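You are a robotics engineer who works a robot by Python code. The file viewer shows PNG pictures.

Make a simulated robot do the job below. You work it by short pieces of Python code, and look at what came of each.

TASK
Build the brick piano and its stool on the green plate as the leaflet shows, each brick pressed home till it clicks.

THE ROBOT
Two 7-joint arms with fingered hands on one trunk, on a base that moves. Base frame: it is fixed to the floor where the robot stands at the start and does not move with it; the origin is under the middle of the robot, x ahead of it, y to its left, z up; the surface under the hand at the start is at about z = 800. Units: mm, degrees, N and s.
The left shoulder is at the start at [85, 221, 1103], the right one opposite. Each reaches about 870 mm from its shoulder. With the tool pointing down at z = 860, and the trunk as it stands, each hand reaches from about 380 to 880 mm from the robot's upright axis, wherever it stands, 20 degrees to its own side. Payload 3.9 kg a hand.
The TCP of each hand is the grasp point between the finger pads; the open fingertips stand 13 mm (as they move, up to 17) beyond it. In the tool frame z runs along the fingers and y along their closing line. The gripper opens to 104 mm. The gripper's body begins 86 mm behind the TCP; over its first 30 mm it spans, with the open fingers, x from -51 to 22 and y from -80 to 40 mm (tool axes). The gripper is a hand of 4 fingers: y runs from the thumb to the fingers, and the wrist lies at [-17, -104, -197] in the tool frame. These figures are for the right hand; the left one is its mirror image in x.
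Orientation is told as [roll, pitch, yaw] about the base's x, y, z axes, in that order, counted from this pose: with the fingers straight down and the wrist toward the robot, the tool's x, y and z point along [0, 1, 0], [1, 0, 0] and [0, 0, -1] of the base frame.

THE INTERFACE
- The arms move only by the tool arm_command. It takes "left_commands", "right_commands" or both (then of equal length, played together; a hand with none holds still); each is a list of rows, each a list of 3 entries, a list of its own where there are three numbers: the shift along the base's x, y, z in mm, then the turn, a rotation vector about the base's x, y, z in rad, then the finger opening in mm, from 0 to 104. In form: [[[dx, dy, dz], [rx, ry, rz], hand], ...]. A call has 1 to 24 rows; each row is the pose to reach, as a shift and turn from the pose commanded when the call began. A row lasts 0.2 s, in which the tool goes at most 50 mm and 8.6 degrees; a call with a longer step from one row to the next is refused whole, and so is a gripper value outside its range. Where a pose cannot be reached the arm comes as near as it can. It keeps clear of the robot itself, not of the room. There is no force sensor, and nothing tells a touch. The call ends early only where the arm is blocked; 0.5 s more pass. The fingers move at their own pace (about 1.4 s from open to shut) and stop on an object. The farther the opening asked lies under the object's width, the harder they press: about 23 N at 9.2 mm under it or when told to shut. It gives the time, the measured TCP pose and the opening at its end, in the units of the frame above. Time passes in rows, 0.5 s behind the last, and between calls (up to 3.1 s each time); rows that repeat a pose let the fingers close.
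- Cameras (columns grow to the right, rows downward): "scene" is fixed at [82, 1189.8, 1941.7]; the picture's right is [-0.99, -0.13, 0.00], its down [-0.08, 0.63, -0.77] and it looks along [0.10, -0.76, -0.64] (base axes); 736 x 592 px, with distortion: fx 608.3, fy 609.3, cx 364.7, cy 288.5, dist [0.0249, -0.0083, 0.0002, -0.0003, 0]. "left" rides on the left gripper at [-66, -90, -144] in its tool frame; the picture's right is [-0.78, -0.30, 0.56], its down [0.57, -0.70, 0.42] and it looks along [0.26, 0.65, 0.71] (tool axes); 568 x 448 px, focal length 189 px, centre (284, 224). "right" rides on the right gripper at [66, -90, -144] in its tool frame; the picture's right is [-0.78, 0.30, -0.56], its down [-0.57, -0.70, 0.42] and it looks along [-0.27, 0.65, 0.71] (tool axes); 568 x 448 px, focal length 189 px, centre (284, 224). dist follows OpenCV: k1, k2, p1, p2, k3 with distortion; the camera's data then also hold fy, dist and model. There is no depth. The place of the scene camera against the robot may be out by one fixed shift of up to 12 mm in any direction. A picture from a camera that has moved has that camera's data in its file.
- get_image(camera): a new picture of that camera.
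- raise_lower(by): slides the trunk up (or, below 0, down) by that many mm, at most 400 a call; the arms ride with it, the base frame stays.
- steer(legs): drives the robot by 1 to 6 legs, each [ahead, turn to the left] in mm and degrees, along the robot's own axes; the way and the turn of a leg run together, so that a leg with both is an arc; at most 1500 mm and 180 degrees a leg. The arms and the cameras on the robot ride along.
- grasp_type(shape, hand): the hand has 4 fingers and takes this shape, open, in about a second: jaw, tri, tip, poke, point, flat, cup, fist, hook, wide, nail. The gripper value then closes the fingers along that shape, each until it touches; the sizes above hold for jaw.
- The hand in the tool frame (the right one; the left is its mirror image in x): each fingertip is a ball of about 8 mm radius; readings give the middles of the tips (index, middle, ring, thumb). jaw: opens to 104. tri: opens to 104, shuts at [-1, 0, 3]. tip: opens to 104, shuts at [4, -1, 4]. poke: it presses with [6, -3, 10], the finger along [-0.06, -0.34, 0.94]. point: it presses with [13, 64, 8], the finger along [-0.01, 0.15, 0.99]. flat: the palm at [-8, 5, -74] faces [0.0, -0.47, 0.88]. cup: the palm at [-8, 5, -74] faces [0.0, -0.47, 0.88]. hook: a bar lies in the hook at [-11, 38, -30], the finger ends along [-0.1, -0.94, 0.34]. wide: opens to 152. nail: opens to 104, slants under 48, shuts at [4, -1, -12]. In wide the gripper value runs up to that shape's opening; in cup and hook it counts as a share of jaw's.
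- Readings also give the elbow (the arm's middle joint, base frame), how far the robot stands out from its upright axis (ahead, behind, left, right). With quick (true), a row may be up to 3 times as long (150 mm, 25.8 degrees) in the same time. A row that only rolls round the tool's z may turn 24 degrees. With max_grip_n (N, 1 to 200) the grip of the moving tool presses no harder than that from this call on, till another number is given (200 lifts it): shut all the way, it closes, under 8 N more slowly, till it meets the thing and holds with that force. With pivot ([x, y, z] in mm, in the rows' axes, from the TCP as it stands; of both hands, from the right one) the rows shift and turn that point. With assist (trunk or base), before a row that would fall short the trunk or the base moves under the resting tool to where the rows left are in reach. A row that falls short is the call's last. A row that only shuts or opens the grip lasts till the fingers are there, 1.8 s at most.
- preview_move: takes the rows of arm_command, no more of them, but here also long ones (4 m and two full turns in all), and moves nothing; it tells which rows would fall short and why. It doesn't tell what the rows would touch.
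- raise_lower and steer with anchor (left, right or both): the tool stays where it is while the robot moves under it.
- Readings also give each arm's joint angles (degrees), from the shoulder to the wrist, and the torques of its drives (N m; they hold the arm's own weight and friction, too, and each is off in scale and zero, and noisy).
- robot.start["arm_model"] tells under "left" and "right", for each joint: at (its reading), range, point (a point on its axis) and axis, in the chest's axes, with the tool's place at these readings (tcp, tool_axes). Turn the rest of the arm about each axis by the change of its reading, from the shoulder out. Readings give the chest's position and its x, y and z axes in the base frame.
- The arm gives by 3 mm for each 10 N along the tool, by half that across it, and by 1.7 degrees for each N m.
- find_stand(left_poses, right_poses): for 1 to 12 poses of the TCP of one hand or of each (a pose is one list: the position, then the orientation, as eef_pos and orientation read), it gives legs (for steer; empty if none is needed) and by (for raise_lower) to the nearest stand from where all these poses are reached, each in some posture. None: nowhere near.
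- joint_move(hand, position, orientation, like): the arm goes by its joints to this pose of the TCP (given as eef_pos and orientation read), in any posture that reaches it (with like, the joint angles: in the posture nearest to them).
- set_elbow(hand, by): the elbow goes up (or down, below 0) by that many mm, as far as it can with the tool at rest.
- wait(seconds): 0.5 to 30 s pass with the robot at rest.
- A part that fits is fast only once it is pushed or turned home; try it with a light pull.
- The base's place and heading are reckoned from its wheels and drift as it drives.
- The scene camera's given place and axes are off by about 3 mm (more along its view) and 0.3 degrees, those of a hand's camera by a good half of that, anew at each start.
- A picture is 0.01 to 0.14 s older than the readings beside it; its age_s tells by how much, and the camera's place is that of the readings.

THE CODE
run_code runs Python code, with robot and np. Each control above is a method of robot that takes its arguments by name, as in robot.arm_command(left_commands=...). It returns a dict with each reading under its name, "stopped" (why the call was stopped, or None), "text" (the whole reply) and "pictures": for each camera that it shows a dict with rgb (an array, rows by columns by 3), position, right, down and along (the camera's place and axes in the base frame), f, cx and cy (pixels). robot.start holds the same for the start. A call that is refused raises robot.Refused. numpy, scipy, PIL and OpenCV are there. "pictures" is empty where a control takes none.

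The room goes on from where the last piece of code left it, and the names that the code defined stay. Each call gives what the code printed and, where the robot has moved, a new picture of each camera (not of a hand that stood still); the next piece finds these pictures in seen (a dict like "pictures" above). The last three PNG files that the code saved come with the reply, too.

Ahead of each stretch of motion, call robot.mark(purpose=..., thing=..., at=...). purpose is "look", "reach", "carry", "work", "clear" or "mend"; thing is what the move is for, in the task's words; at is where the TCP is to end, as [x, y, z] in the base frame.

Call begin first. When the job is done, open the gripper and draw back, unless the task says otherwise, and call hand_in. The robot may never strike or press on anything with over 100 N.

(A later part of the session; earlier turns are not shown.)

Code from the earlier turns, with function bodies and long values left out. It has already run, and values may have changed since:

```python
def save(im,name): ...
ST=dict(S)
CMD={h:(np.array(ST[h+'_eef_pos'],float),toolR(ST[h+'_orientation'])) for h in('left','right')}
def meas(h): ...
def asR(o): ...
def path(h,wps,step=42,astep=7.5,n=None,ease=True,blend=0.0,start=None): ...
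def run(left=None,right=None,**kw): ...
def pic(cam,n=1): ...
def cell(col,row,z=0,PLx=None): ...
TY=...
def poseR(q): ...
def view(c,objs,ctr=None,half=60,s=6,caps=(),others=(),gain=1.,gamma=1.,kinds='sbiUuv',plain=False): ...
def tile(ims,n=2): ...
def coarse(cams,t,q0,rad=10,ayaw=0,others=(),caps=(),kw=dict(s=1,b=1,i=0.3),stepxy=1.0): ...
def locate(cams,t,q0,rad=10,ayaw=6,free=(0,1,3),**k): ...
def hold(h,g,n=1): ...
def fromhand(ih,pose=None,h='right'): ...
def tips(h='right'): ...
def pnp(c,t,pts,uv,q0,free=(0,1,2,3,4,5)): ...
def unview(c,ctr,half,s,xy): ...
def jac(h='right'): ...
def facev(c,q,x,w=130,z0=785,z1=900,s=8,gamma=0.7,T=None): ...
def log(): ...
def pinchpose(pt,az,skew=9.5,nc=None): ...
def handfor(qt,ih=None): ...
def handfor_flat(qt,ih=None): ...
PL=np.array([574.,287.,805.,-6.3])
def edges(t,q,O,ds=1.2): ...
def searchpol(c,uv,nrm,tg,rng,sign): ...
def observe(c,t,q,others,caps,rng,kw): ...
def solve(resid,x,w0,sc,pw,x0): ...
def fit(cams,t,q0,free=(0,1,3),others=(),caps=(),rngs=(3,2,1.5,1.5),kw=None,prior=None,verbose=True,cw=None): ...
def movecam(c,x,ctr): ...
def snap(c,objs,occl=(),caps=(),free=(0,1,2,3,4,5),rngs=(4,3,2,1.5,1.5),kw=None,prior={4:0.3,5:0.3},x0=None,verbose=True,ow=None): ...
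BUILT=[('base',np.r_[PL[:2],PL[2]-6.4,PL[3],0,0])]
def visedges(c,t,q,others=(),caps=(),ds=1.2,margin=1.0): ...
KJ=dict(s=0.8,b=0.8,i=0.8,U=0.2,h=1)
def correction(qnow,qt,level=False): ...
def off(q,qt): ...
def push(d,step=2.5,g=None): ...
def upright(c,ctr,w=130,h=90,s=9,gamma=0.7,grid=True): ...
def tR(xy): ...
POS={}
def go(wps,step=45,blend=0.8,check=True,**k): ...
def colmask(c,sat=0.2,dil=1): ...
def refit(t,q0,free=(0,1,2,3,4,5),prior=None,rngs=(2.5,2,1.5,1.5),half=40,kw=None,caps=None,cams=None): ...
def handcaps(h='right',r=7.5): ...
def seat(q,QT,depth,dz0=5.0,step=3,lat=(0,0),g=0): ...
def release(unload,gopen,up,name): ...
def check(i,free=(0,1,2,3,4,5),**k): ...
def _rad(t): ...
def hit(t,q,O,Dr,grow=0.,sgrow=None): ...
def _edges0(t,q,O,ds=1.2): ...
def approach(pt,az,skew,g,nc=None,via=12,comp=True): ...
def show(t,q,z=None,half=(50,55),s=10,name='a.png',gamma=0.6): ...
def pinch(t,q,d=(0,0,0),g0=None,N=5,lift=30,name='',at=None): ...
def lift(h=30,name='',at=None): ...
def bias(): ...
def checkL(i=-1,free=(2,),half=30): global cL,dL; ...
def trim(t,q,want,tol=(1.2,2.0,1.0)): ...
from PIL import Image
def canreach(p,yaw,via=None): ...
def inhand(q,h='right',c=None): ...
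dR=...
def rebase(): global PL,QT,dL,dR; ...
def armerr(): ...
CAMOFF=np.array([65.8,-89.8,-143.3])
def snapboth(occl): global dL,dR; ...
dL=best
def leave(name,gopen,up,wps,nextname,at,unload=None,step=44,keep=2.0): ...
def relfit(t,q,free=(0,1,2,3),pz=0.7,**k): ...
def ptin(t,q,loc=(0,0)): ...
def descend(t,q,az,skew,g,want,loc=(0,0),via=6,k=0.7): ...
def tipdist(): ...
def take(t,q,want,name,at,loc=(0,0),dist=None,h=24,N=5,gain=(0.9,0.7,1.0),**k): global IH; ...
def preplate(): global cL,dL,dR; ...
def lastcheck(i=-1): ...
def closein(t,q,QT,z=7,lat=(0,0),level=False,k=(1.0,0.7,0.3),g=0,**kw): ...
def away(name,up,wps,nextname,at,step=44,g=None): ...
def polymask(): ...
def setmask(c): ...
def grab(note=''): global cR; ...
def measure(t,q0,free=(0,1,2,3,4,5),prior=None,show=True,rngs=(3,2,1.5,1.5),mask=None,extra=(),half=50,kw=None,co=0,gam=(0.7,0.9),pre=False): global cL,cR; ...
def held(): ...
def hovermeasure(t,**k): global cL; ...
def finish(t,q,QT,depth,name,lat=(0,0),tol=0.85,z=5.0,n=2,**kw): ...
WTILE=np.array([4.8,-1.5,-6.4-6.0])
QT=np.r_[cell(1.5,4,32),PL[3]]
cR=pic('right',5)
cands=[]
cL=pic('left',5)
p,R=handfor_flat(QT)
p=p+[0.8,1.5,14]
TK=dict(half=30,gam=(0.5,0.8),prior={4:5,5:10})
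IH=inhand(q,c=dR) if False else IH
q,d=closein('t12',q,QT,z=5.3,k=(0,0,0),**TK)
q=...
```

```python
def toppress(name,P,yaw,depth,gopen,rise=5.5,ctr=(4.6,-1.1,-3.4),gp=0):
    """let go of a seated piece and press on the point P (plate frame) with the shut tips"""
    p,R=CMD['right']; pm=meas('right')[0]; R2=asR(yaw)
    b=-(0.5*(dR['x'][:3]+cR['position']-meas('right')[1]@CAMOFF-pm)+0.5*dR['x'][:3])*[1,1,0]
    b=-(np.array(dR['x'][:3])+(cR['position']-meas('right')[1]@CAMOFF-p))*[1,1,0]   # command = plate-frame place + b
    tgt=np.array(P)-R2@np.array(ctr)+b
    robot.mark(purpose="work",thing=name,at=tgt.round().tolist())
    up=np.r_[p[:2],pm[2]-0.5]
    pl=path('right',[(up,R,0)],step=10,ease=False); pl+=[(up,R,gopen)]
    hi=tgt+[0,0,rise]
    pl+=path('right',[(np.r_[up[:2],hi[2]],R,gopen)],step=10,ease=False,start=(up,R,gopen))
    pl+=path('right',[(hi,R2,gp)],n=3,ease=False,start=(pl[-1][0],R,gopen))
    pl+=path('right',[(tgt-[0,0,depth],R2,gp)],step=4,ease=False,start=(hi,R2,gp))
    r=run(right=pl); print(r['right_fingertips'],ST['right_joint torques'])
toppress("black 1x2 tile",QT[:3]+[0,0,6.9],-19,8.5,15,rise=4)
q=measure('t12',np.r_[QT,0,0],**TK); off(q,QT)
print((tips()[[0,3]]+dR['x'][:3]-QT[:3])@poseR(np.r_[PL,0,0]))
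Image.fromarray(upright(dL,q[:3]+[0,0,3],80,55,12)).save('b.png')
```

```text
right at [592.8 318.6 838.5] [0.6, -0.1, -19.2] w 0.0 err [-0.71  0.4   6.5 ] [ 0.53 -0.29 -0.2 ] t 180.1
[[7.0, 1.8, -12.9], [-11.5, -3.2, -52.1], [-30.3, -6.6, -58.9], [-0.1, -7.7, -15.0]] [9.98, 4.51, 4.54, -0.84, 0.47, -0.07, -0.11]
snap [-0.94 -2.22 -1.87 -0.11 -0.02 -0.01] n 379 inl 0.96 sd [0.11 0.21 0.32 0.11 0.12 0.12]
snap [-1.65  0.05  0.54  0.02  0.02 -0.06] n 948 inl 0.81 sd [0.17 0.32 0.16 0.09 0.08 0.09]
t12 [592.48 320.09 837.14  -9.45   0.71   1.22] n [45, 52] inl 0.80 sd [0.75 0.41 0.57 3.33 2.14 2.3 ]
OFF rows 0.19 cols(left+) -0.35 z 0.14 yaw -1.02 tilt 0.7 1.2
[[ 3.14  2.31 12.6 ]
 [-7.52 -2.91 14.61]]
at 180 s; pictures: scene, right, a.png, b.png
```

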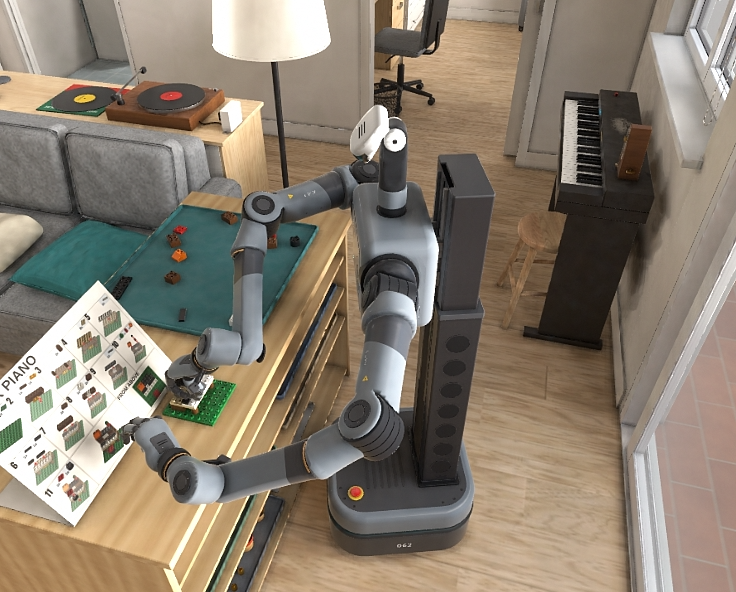

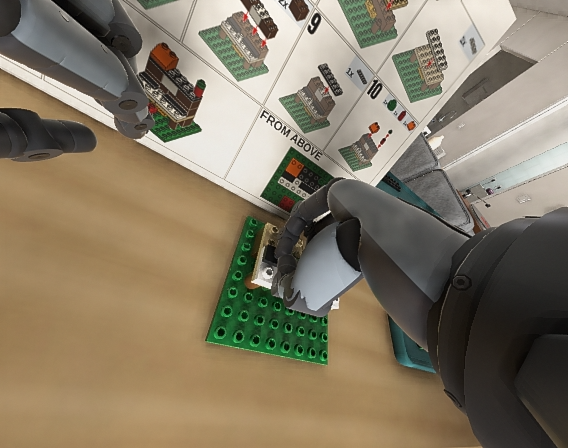

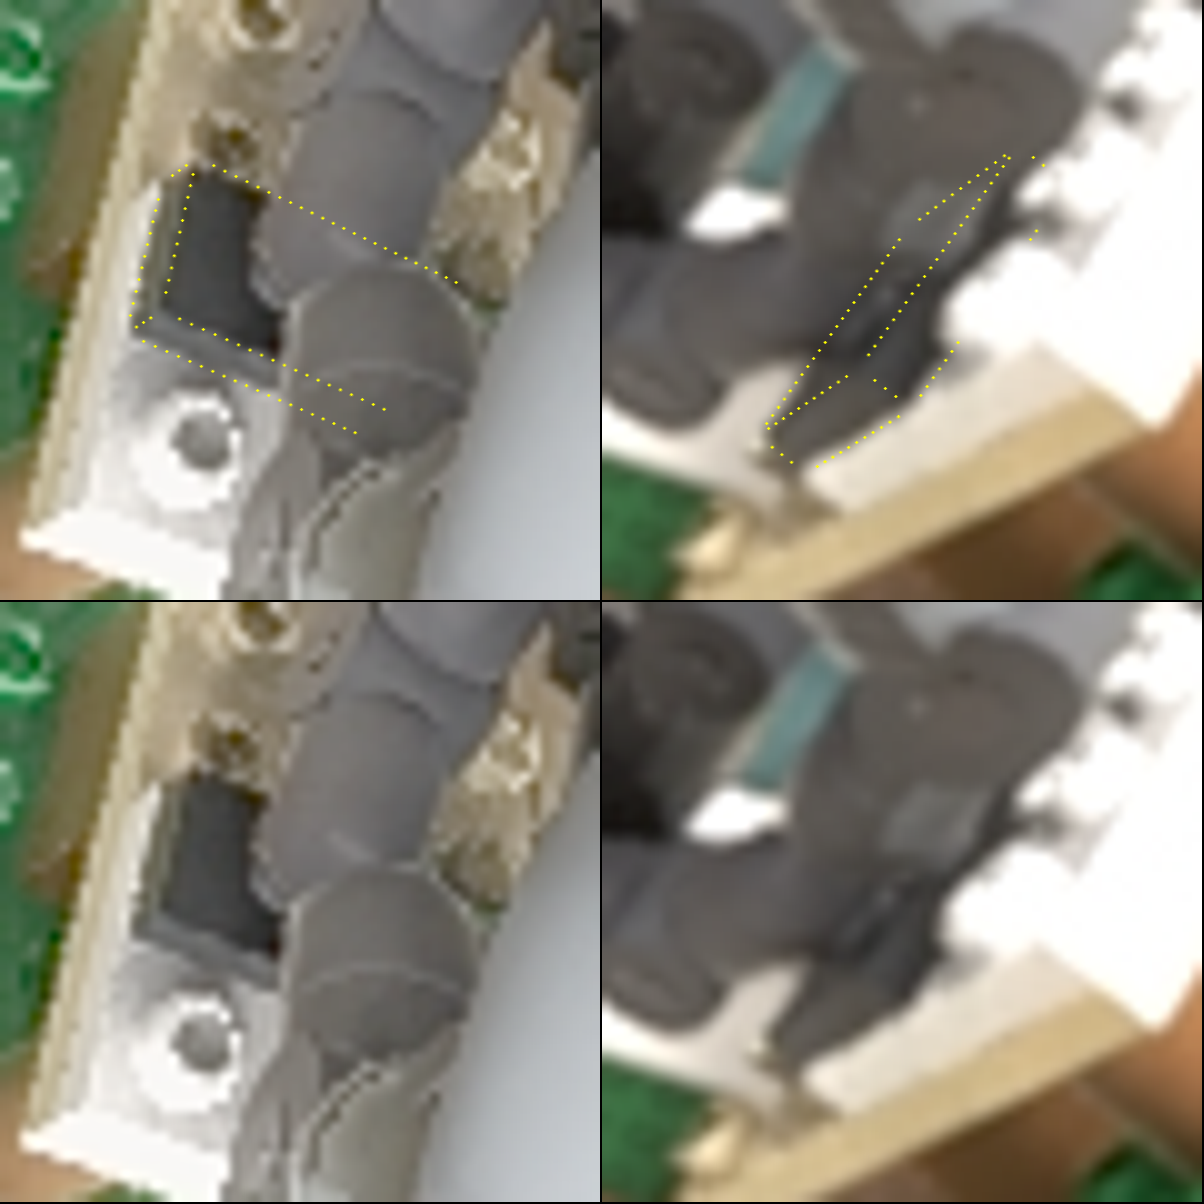

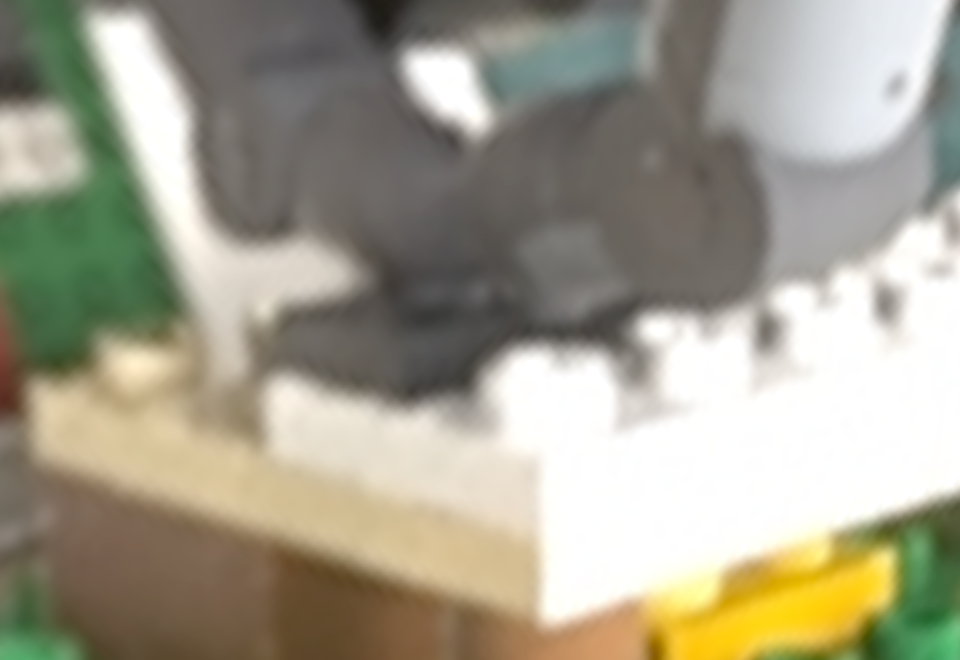

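```python
BUILT.append(('t12',np.r_[QT,0,0]))
q=POS['t13'].copy()
p,R=pinchpose(q[:3]+[0,0,6.4],q[3],13,WTILE); print(p)
r=away("black 1x2 tile",14,[((592,285,872),-17,8),((612,140,874),-8,22),(p+[-12,10,48],R,25),(p+[0,0,19],R,25)],"black 1x3 tile",p)
grab(); q=locate([cR],'t13',q,8,8,caps=handcaps()); q=relfit('t13',q); print(ptin('t13',q),armerr()); show('t13',q,half=(45,45),s=10,gamma=0.6)
preplate(); lastcheck()
Image.fromarray(upright(dL,cell(3.5,4,20),150,90,8)).save('b.png')
```

```text
[722.56  16.3  801.  ]
right at [594.6 317.7 853.1] [-0.1, -0.1, -19.1] w 0.0 err [ 1.09 -0.5   0.6 ] [-0.13 -0.06 -0.1 ] t 180.9
right at [722.6  15.  823.2] [-0.2, 0.0, -1.2] w 24.7 err [ 0.04 -1.3   3.2 ] [-0.2   0.   -0.15] t 183.4
[[8.6, 18.7, -12.1], [-11.5, -4.2, -46.3], [-29.7, -6.9, -53.7], [0.0, -21.4, -13.7]] [90.7, 57.8, -110.5, 114.0, 43.8, -60.1, 109.2]
t13 [721.07  20.94 807.    12.03   0.     0.  ] n [78] inl 0.90 sd [0.39 0.55 1.66]
t13 [721.09  20.93 806.97  12.01   0.     0.  ] n [78] inl 0.91 sd [0.47 0.56 0.47 1.65]
[ 5.21 -0.41  7.14] [-0.56 -0.93  1.87]
snap [-1.06 -1.51 -1.37  0.02  0.07 -0.01] n 1061 inl 0.84 sd [0.16 0.28 0.13 0.09 0.08 0.09]
PL [579.31 290.52 805.    -8.55]
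t12 [591.98 320.98 837.25  -8.55   0.44   0.42] n [79] inl 0.86 sd [0.15 0.69 0.89]
OFF rows 0.00 cols(left+) 0.00 z 0.25 yaw 0.00 tilt 0.4 0.4
at 183 s; pictures: scene, right, a.png, b.png
```

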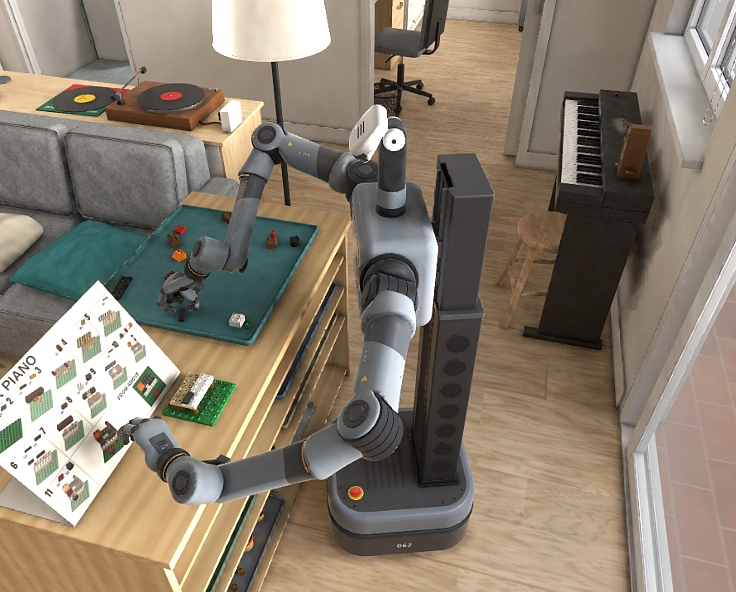

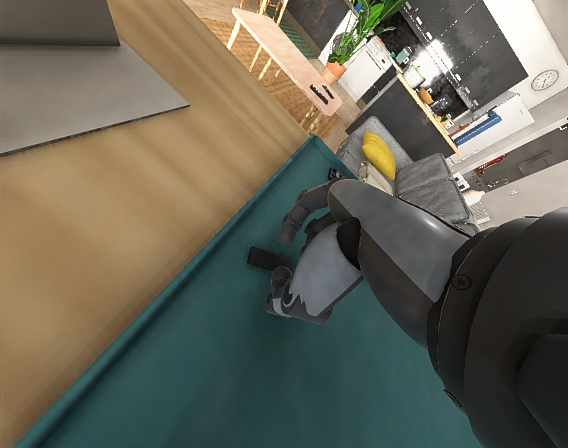

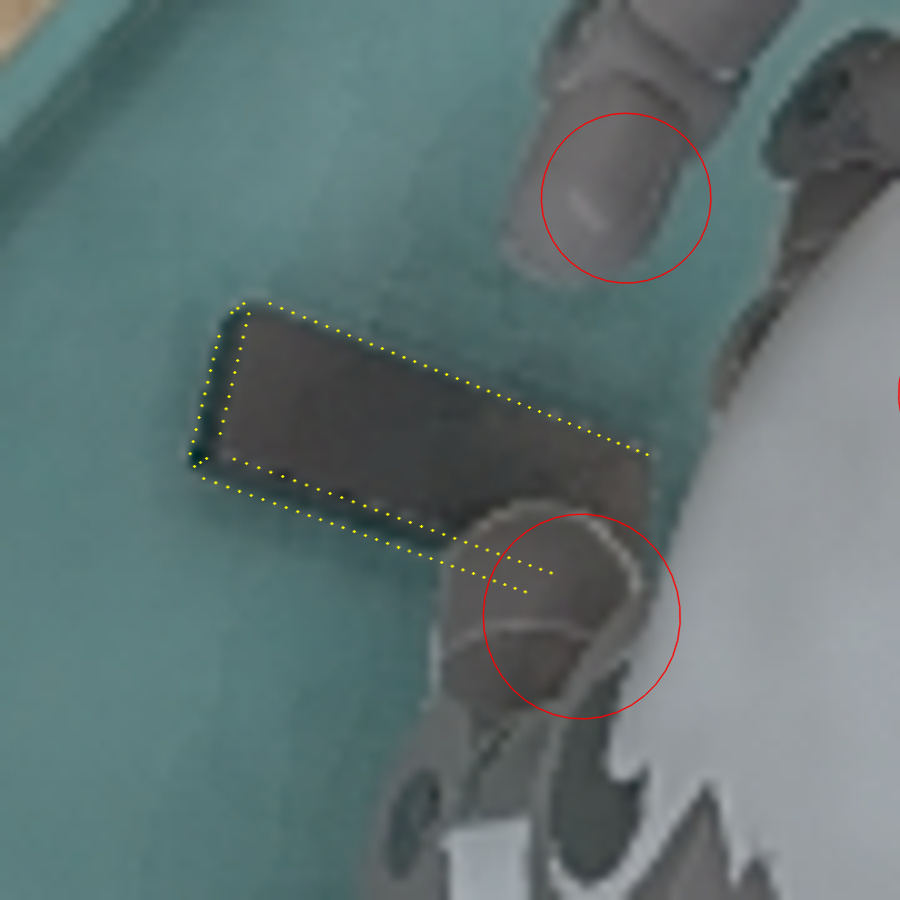

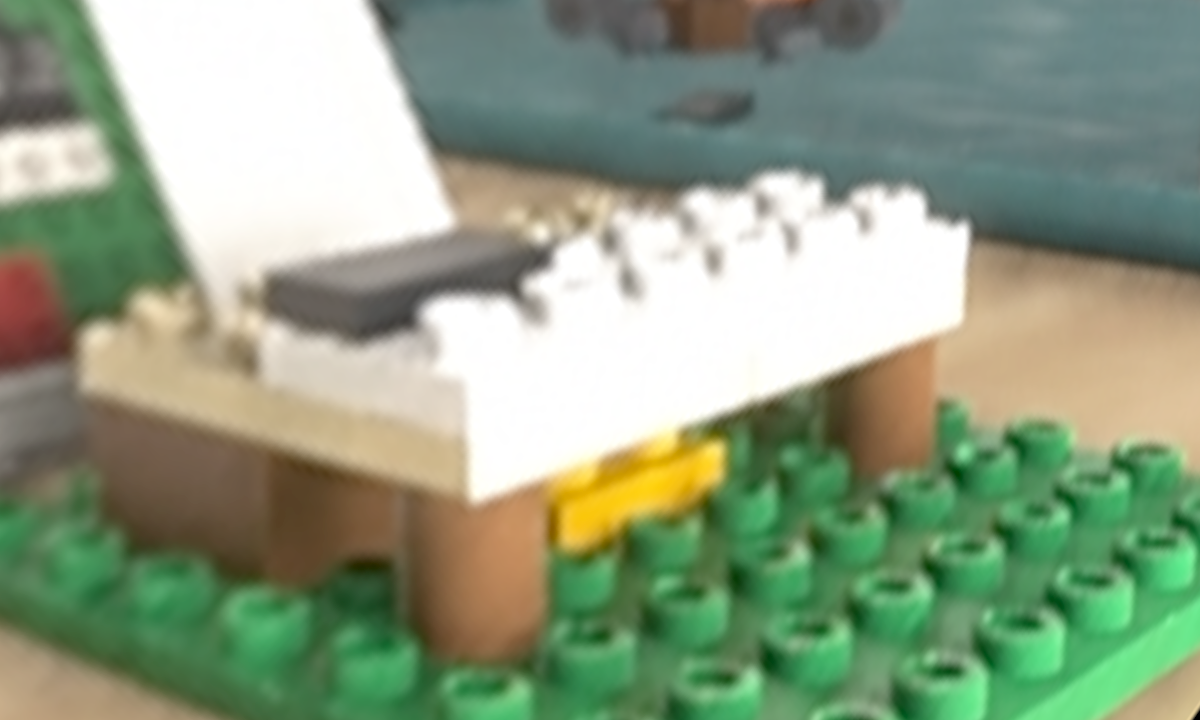

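```python
WTILE=np.array([5.1,-1.8,-12.4])
q=descend('t13',q,q[3],12.5,25,WTILE,via=10,k=0.5); e=ptin('t13',q)-WTILE
print(armerr())
assert abs(e[0])<2 and abs(e[1])<3.5 and armerr()[2]>1.2
r=pinch('t13',q,N=5); print(tipdist())
grab(); q=locate([cR],'t13',q,3,3,caps=handcaps(r=6)); print(ptin('t13',q)); IH=inhand(q)
QT=np.r_[cell(5,4,32),PL[3]]
robot.mark(purpose="carry",thing="black 1x3 tile",at=(QT[:3]+[0,0,0]).round().tolist())
p,R=CMD['right']; u=armerr()[2]
r=run(right=[(p+[0,0,z],R,0) for z in (0.55*u,u+0.2,u+1,u+3.4,u+10,u+18,u+23)]); print(r['right_fingertips'],tipdist())
cR=pic('right',5); setmask(cR)
q=fromhand((IH[0]+[0,-1,2.8],IH[1]),(cR['position']-meas('right')[1]@CAMOFF,meas('right')[1])); q[5]=-5
q=locate([cR],'t13',q,2.5,4,caps=handcaps(r=8))
q=fit([cR],'t13',q,free=(0,1,2,3,4,5),caps=handcaps(r=8),rngs=(2,1.5,1.5),prior={2:1.5,4:4,5:4}); print(ptin('t13',q))
save(view(cR,[('t13',q)],half=36,s=11,gamma=0.5,kinds='sbih',plain=True),'a.png')
```

```text
right at [723.5  16.2 802.9] [-0.2, -0.1, -0.6] w 24.8 err [-0.23  0.29  1.52] [-0.2  -0.1  -0.11] t 184.5
[[8.6, 18.7, -12.1], [-11.5, -4.2, -46.3], [-29.7, -6.9, -53.7], [0.0, -21.4, -13.7]]
t13 [722.87  20.34 806.98  12.74   0.     0.  ] n [72] inl 0.97 sd [0.58 0.51 0.46 2.04]
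top point in hand [ 3.53 -1.   -9.81] want [  5.1  -1.8 -12.4] armerr [-0.06  0.57  1.87]
[-0.06  0.57  1.87]
right at [723.4  16.2 802.8] [-0.2, -0.1, -0.6] w 16.1 err [-0.33  0.29  1.42] [-0.2  -0.1  -0.11] t 185.2
[[7.4, 12.8, -11.7], [-11.5, -4.2, -46.3], [-29.7, -6.9, -53.7], [1.3, -16.5, -14.5]] [15.29, 3.08, 7.58, -0.5, -0.78, -0.21, -0.05]
29.92824752637548
t13 [724.52  20.44 806.98  14.86   0.     0.  ] n [58] inl 0.81 sd [0.9  0.53 3.38]
[ 3.65  0.65 -9.91]
right at [724.1  17.5 827.5] [-0.2, -0.1, -0.6] w 10.5 err [0.37 1.59 1.36] [-0.2  -0.1  -0.11] t 187.1
[[7.4, 10.9, -12.6], [-11.6, -2.2, -54.8], [-30.1, -6.0, -62.2], [0.2, -14.8, -13.5]] 26.689511048350063
t13 [723.58  20.71 827.18   9.15   0.    -5.  ] n [65] inl 1.00 sd [0.42 0.52 1.65]
t13 [723.63  20.67 827.1    9.09  -0.1   -5.02] n [65] inl 1.00 sd [0.77 0.7  0.98 2.05 2.61 2.45]
[ 3.09 -1.89 -7.01]
at 187 s; pictures: scene, right, a.png
```

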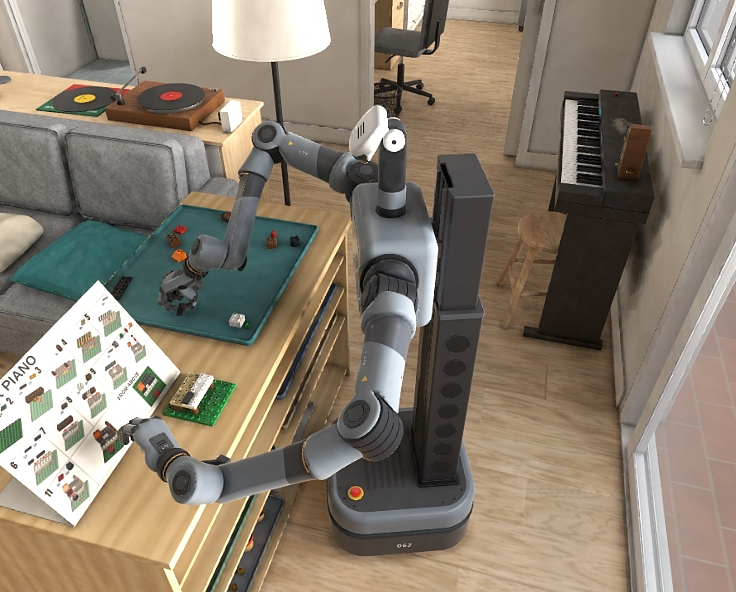

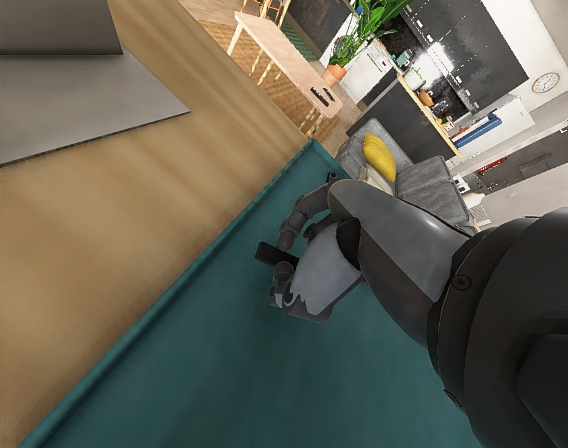

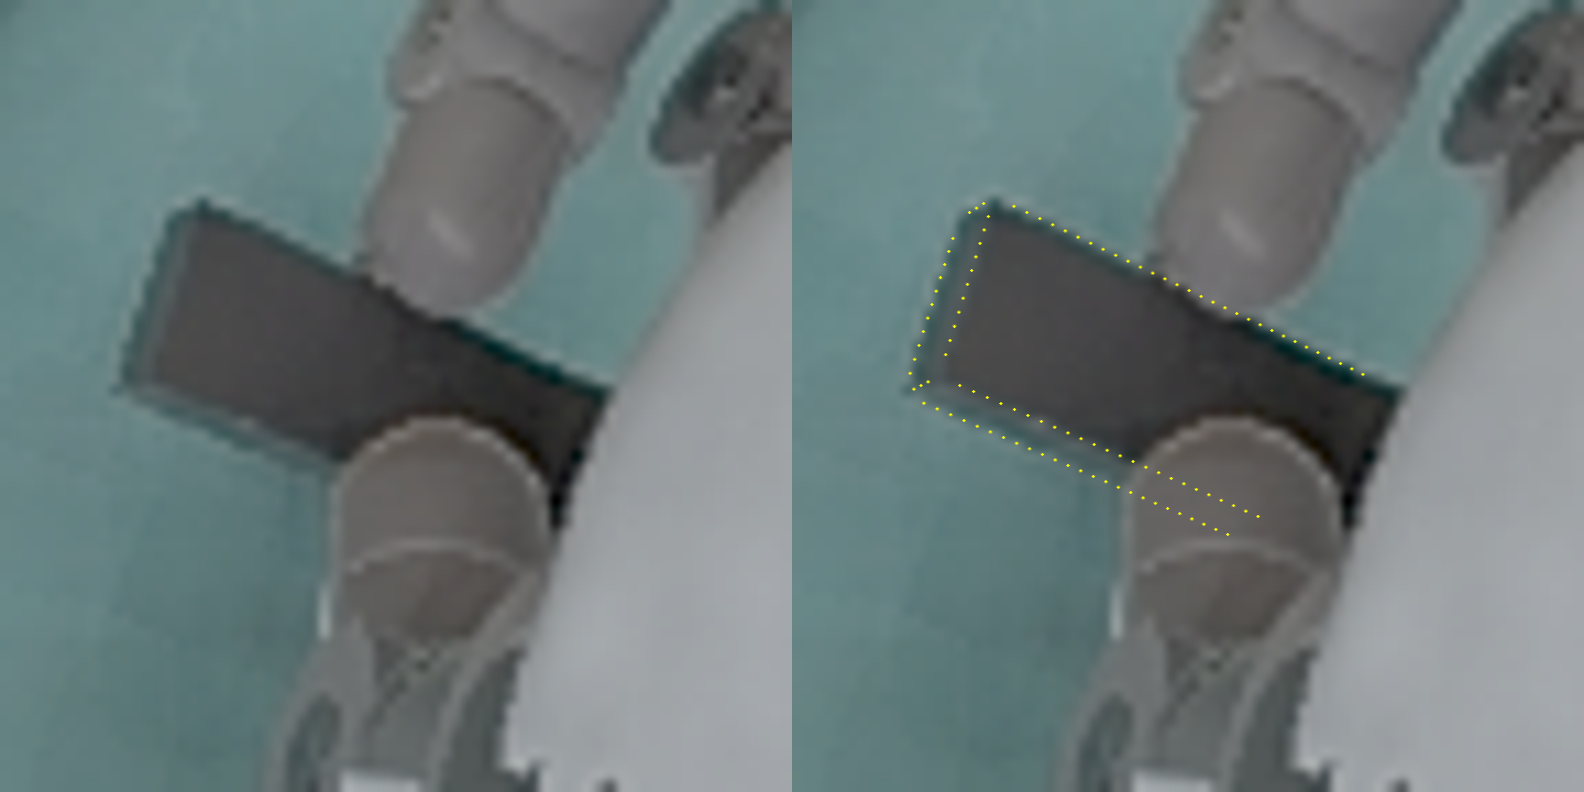

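```python
IH=inhand(q)
def handfor(qt):
    R=poseR(np.r_[qt[:4],0,0])@IH[1].T; return np.array(qt[:3])-R@IH[0],R
p,R=handfor(QT); p=p+[1.5,1.5,12]; print(p)
r=go([((705,35,866),-3,0),((612,130,878),-12,0),(p+[0,-25,24],R,0),(p+[0,0,8],R,0),(p,R,0)],step=36)
TK=dict(half=33,gam=(0.5,0.8),prior={4:5,5:10})
q=hovermeasure('t13',**TK)
Image.fromarray(upright(dL,q[:3]+[0,0,3],90,55,11)).save('b.png')
```

```text
[585.37 263.65 848.31]
right at [585.9 263.2 849.3] [-1.0, 4.9, -18.1] w 10.4 err [ 0.53 -0.45  0.99] [-0.04  0.05  0.17] t 189.7
[[7.4, 10.9, -12.6], [-11.6, -2.2, -54.8], [-30.1, -6.0, -62.2], [0.2, -14.8, -13.5]] [98.6, 11.3, -95.4, 89.0, 71.8, -87.3, 129.9]
snap [-3.37 -1.99  0.17 -0.2  -0.01  0.02] n 872 inl 0.89 sd [0.08 0.09 0.25 0.08 0.12 0.12]
snap [-1.67 -1.07 -1.28 -0.07  0.09 -0.01] n 1069 inl 0.82 sd [0.16 0.28 0.14 0.09 0.08 0.09]
snap [-3.37 -1.99  0.16 -0.2  -0.02  0.04] n 890 inl 0.89 sd [0.08 0.09 0.25 0.08 0.12 0.12]
snap [-1.69 -1.07 -1.28 -0.07  0.08 -0.01] n 1072 inl 0.82 sd [0.16 0.28 0.13 0.09 0.08 0.09]
t13 [584.34 265.64 846.39  -7.22   1.94  -6.08] n [70, 98] inl 0.71 sd [0.31 0.35 0.34 1.14 0.94 2.38]
OFF rows 0.68 cols(left+) 0.15 z 9.39 yaw 1.33 tilt 1.9 -6.1
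armerr [ 0.92  0.33 -0.3 ]
at 190 s; pictures: scene, right, a.png, b.png
```

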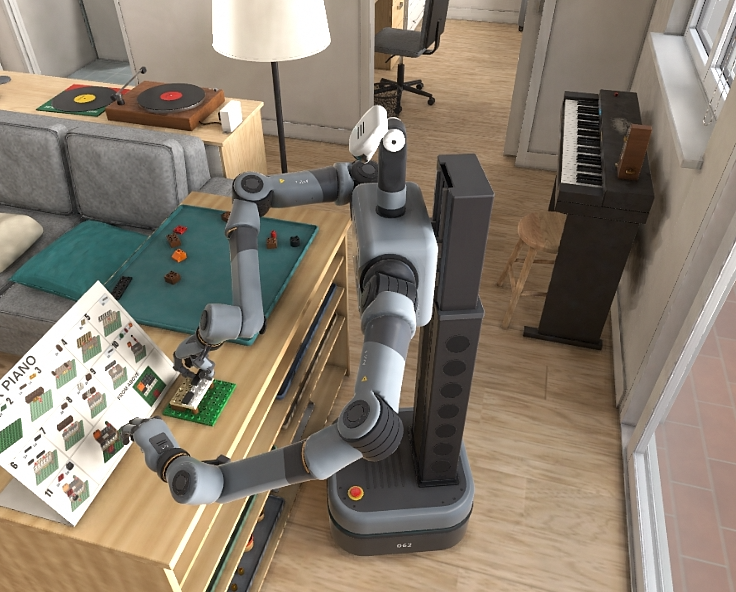

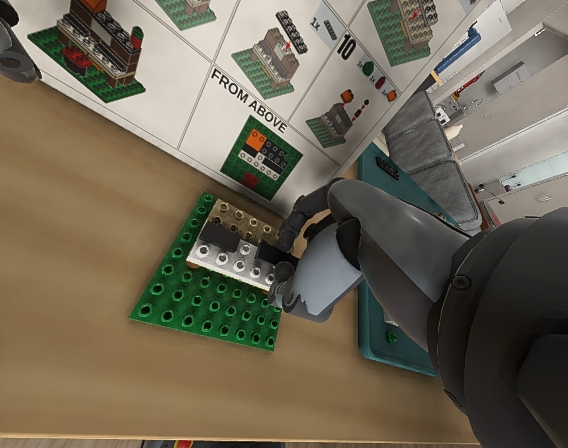

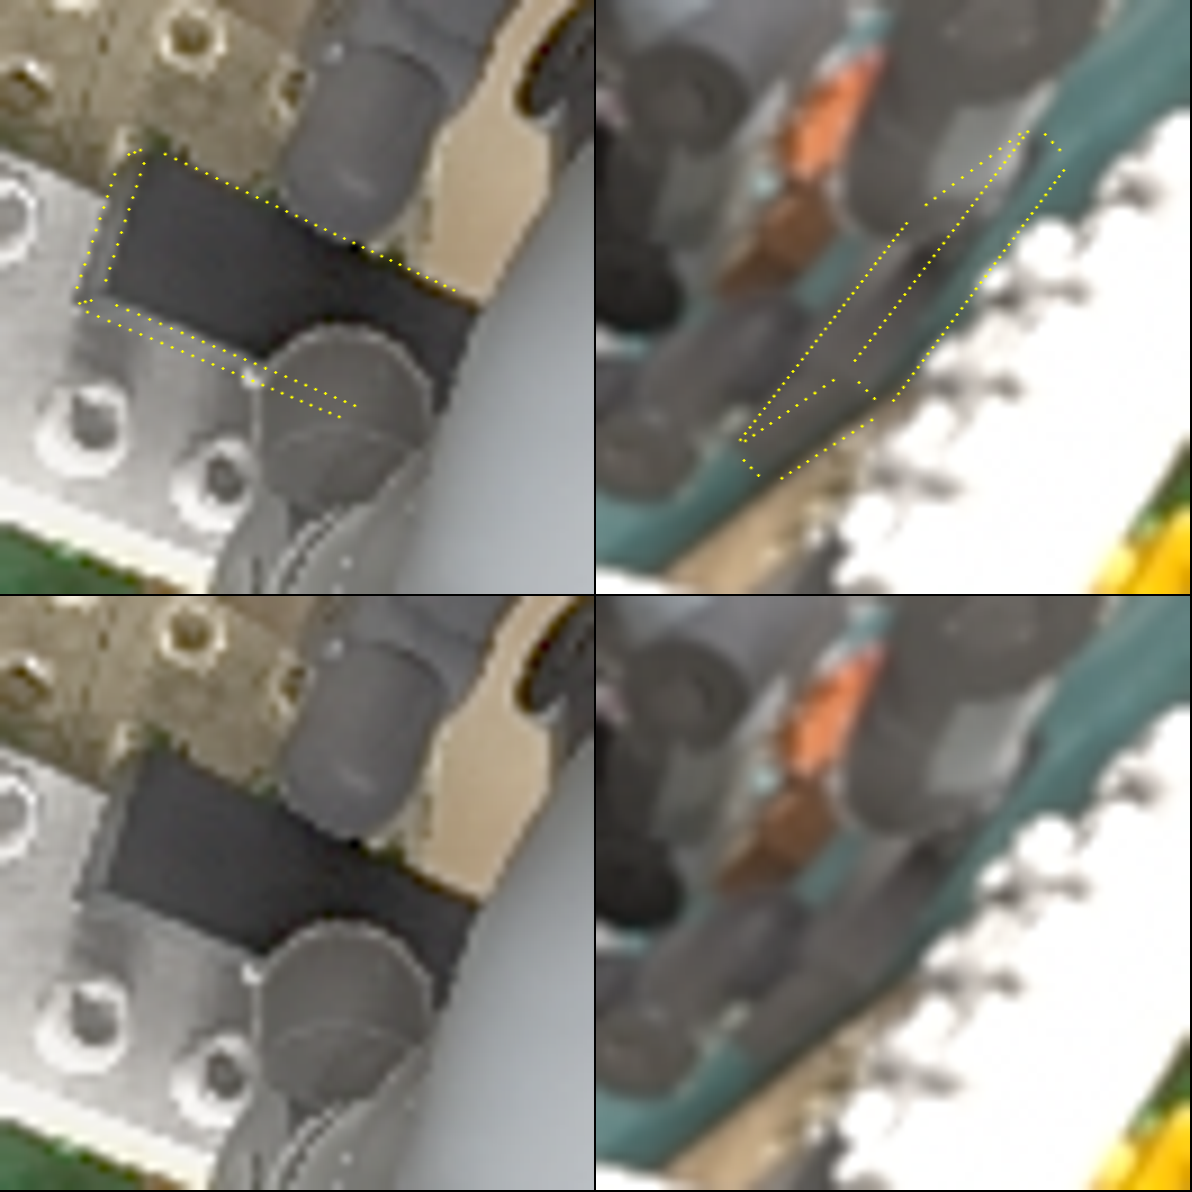

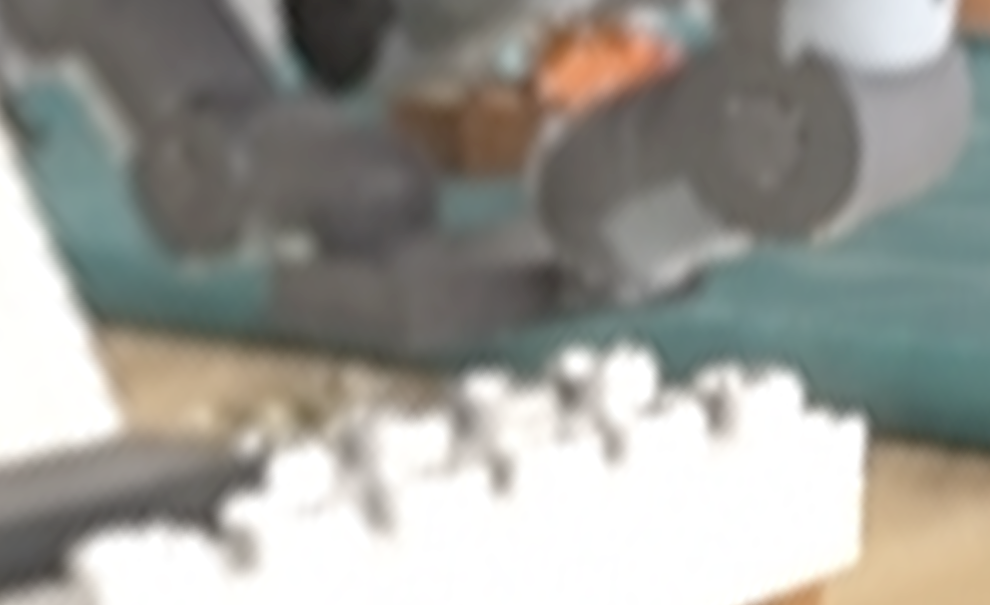

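```python
q0=held(); print(q0)
res=[]
for dz in (0,1,2):
    qs=q0.copy(); dv=(dR['position']-qs[:3]); qs[:3]+=dv/dv[2]*dz
    qf=fit([dR,dL],'t13',qs,free=(0,1,2,3,4,5),caps=handcaps(r=8.5),kw=KJ,others=BUILT,prior={4:3,5:4},rngs=(1.5,1.2,1.2)); off(qf,QT); res.append(qf)
q=res[1]
save(tile([view(dR,[('t13',q)],half=33,s=9,gamma=0.5,kinds='sbih',others=BUILT),view(dL,[('t13',q)],half=25,s=12,kinds='sbiU',others=BUILT,gamma=0.8)]),'a.png')
```

```text
[583.42 266.48 847.59  -8.38  -0.05   0.05]
t13 [582.99 266.23 848.5   -8.65  -0.71  -0.18] n [69, 92] inl 0.72 sd [0.33 0.4  0.34 1.27 1.17 1.62]
OFF rows -0.74 cols(left+) 0.53 z 11.50 yaw -0.10 tilt -0.7 -0.2
t13 [582.89 266.36 848.74  -8.58  -0.32  -0.29] n [71, 92] inl 0.76 sd [0.32 0.39 0.33 1.27 1.15 1.54]
OFF rows -0.86 cols(left+) 0.64 z 11.74 yaw -0.02 tilt -0.3 -0.3
t13 [582.89 266.35 848.75  -8.55  -0.42  -0.21] n [69, 89] inl 0.77 sd [0.33 0.39 0.34 1.28 1.21 1.55]
OFF rows -0.86 cols(left+) 0.63 z 11.75 yaw 0.01 tilt -0.4 -0.2
at 190 s; pictures: a.png
```

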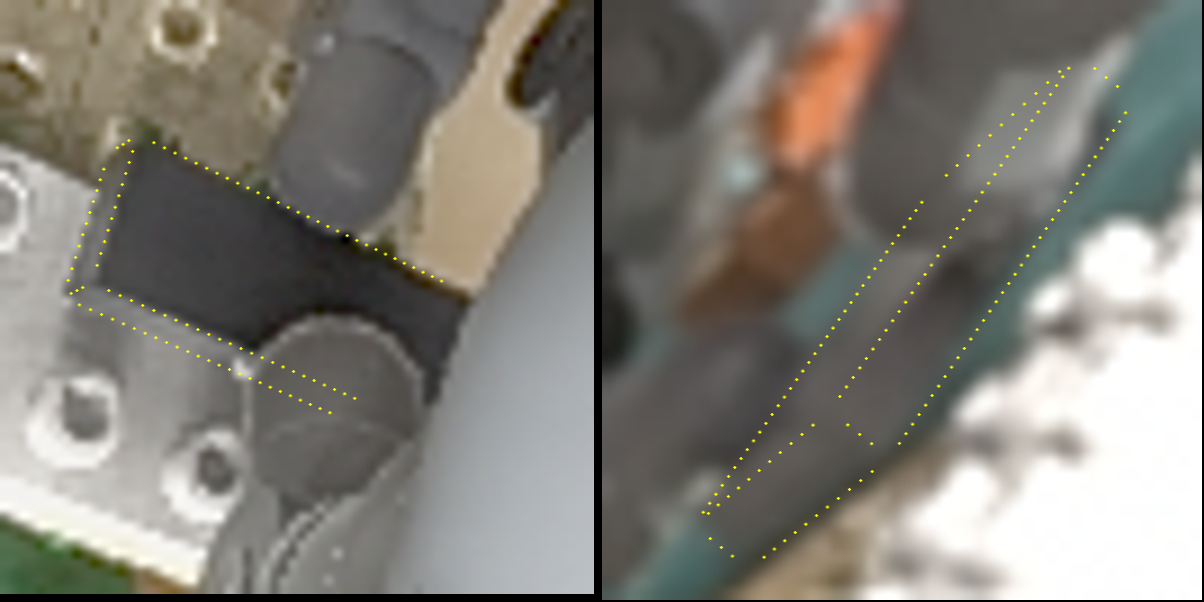

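```python
def toolof(c):
    """tool pose in the frame of a (snapped) right-camera picture"""
    R=meas('right')[1]; M=np.array([c['right'],c['down'],c['along']]).T@np.array([cR['right'],cR['down'],cR['along']])
    U,_,Vt=np.linalg.svd(M); R=U@Vt@R
    return c['position']-R@CAMOFF,R
def setIH(q):
    global IH
    p,R=toolof(dR); IH=(R.T@(q[:3]-p),R.T@poseR(q))
def held(): return fromhand(IH,toolof(dR))
def measure(t,q0,free=(0,1,2,3,4,5),prior=None,show=True,rngs=(3,2,1.5,1.5),mask=None,extra=(),half=50,kw=None,co=0,gam=(0.7,0.9),useheld=False,cr=7.5):
    global cR,cL
    grab(); q0=np.r_[q0,0,0][:6]; cL=pic('left',3)
    snapboth([(t,q0)])
    if useheld: q0=held()
    if co: q0=coarse([dR,dL],t,q0,co,0,others=BUILT,caps=handcaps())
    q=fit([dR,dL],t,q0,free=free,caps=handcaps(r=cr),kw=kw or KJ,others=BUILT,prior=prior,rngs=rngs)
    if useheld: print('moved from the in-hand guess by',q-q0)
    if show:
        s=int(300/half)
        a=[view(dR,[(t,q)],half=half,s=s,gamma=gam[0],kinds='sbih',others=BUILT),view(dL,[(t,q)],half=half,s=s,kinds='sbiU',others=BUILT,gamma=gam[1])]
        b=[view(dR,[],ctr=q[:3]+[0,0,TY[t][3]/2],half=half,s=s,gamma=gam[0]),view(dL,[],ctr=q[:3]+[0,0,TY[t][3]/2],half=half,s=s,gamma=gam[1])]
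        save(tile(a+b),'a.png')
    return q
setIH(q); print(IH[0])
TK=dict(half=33,gam=(0.5,0.8),prior={4:3,5:4},rngs=(1.5,1.2,1.2),useheld=True,cr=8.5)
q,d=closein('t13',q,QT,z=5.6,k=(0.5,0.5,0.3),**TK)
Image.fromarray(upright(dL,q[:3]+[0,0,3],90,55,11)).save('b.png')
```

```text
[ 3.22 -1.62 -1.77]
right at [587.  263.7 841.4] [-1.1, 4.8, -18.2] w 10.4 err [ 0.41  0.64 -0.68] [-0.17 -0.01  0.06] t 190.4
snap [-2.87 -1.85 -0.58 -0.25 -0.04  0.01] n 871 inl 0.87 sd [0.08 0.09 0.23 0.08 0.12 0.12]
snap [-1.74 -0.92 -1.17 -0.09  0.1   0.  ] n 1022 inl 0.84 sd [0.16 0.29 0.13 0.09 0.08 0.09]
t13 [584.87 265.65 843.31  -8.22   0.65  -1.42] n [56, 80] inl 0.85 sd [0.39 0.35 0.39 1.34 1.04 1.99]
moved from the in-hand guess by [-0.11  1.05 -0.24  0.5   1.11 -1.03]
OFF rows 1.20 cols(left+) 0.24 z 6.31 yaw 0.33 tilt 0.6 -1.4
armerr [ 1.07  0.22 -0.25]
at 190 s; pictures: scene, right, a.png, b.png
```

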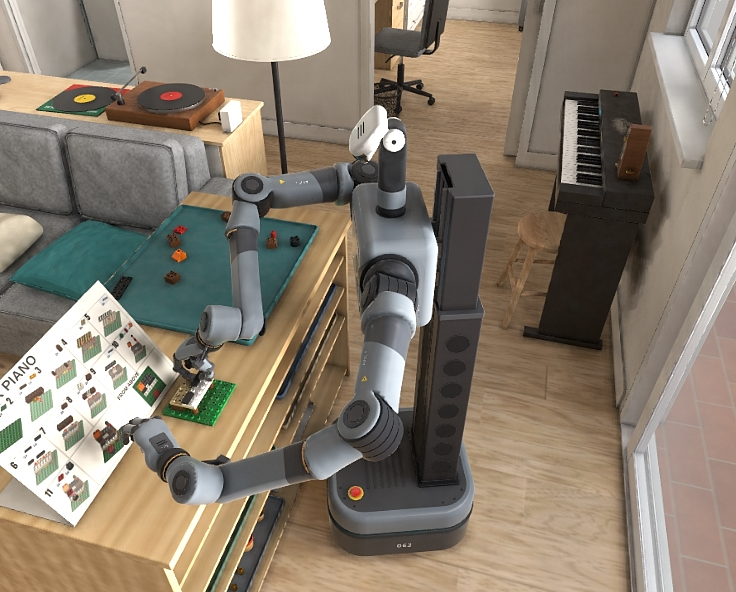

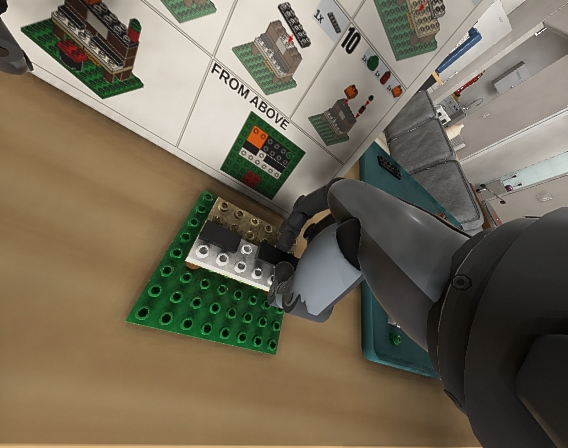

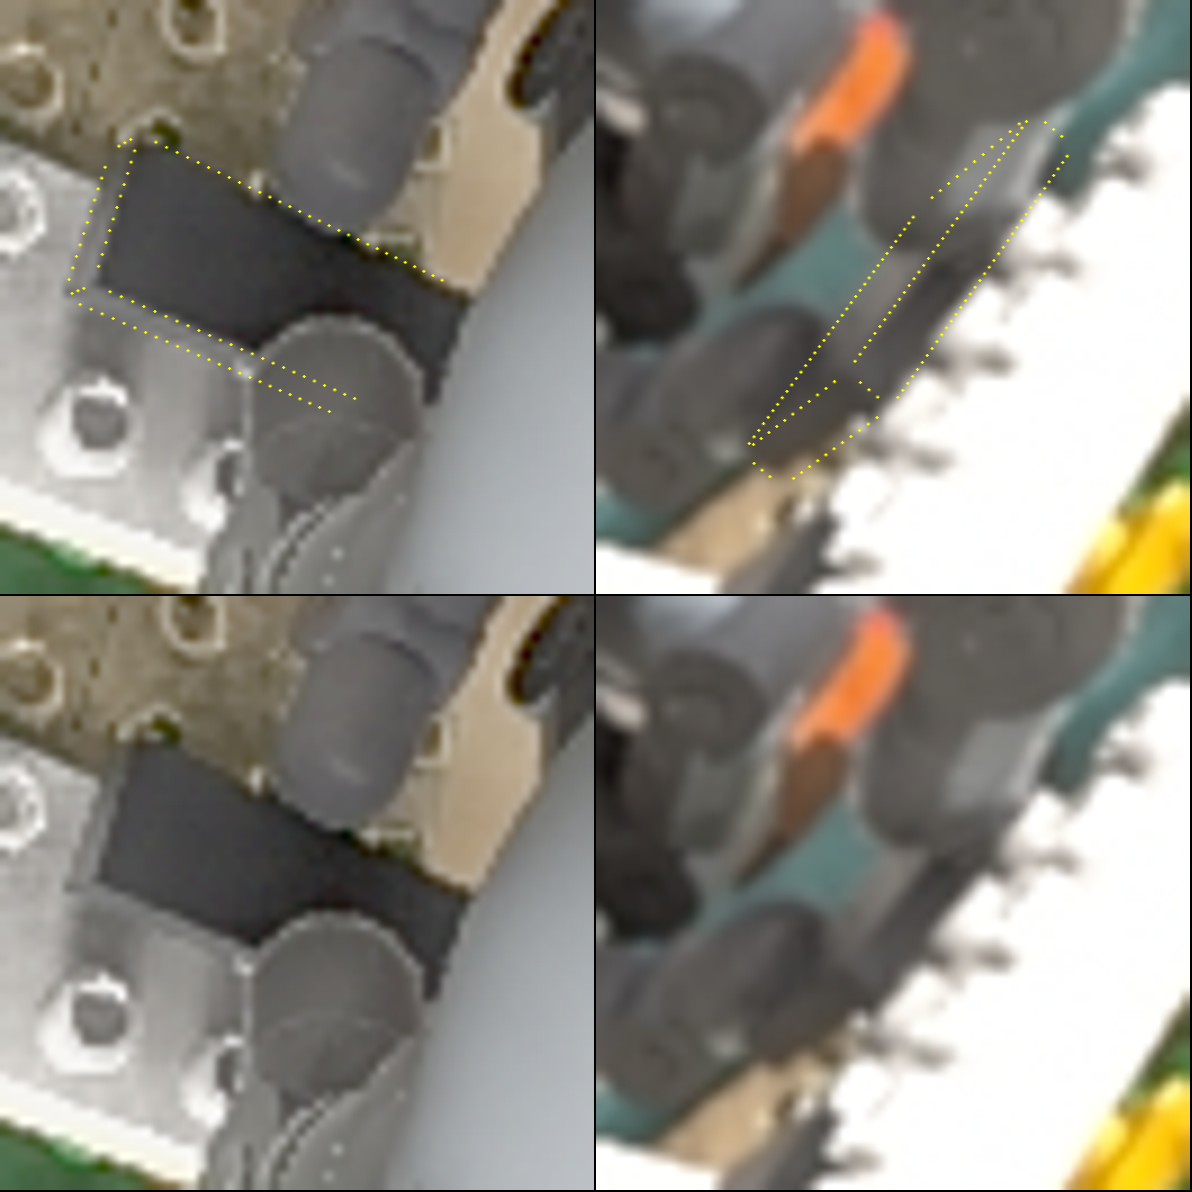

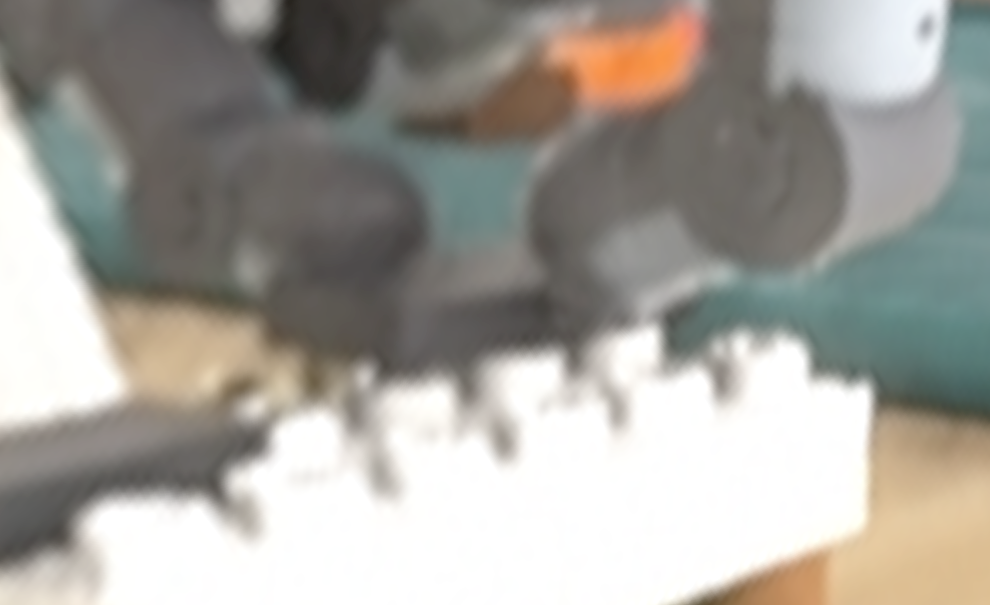

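```python
q=0.6*q+0.4*held(); setIH(q)
q,d=closein('t13',q,QT,z=5.2,k=(0,0,0),**TK)
q=0.6*q+0.4*held(); d=off(q,QT)
if np.hypot(d[0],d[1])<0.9:
    robot.mark(purpose="work",thing="black 1x3 tile",at=(meas('right')[0]-[0,0,5]).round().tolist())
    seat(q,QT,4.0,dz0=4.2,step=2.0)
    TK2=dict(TK,useheld=False,rngs=(2,1.5,1.2))
    q=measure('t13',np.r_[QT+[0,0,1,0],0,0],**TK2); off(q,QT); off(held(),QT)
Image.fromarray(upright(dL,q[:3]+[0,0,3],90,55,11)).save('b.png')
```

```text
right at [586.5 263.5 840.7] [-1.0, 4.8, -18.1] w 10.4 err [ 1.18  0.08 -0.18] [-0.07 -0.04  0.28] t 190.9
snap [-2.31 -2.31  1.18 -0.19  0.01  0.02] n 838 inl 0.90 sd [0.08 0.09 0.23 0.08 0.11 0.12]
snap [-1.67 -0.97 -1.22 -0.08  0.08  0.  ] n 1022 inl 0.82 sd [0.16 0.28 0.14 0.09 0.08 0.09]
t13 [583.69 266.12 842.51  -7.73   0.59  -1.29] n [63, 78] inl 0.89 sd [0.36 0.33 0.36 1.28 1.02 1.77]
moved from the in-hand guess by [-0.24  0.15  0.37  0.55  0.25 -0.27]
OFF rows -0.04 cols(left+) 0.52 z 5.51 yaw 0.83 tilt 0.6 -1.3
armerr [ 1.3   0.37 -0.9 ]
OFF rows 0.07 cols(left+) 0.48 z 5.36 yaw 0.61 tilt 0.5 -1.2
right at [585.2 263.3 838. ] [-0.7, 4.5, -18.8] w 11.8 err [0.04 0.37 6.48] [ 0.11 -0.42  0.17] t 192.4
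[[8.0, 10.9, -13.0], [-11.6, -2.2, -54.8], [-30.1, -6.0, -62.2], [0.3, -15.6, -13.7]] [11.69, 3.79, 5.46, -0.28, -0.04, -0.23, -0.11]
snap [-2.35 -2.26 -0.56 -0.09 -0.05  0.02] n 839 inl 0.90 sd [0.08 0.09 0.22 0.08 0.11 0.12]
snap [-1.03 -1.54 -1.24 -0.02  0.04  0.  ] n 1030 inl 0.82 sd [0.16 0.28 0.13 0.09 0.08 0.09]
t13 [583.92 265.02 838.35  -7.58  -0.06  -1.71] n [48, 34] inl 0.87 sd [0.49 0.43 0.55 1.66 1.51 2.05]
OFF rows 0.35 cols(left+) -0.53 z 1.35 yaw 0.98 tilt -0.1 -1.7
OFF rows 0.59 cols(left+) -0.15 z 0.78 yaw -0.35 tilt 0.5 -1.4
at 192 s; pictures: scene, right, a.png, b.png
```

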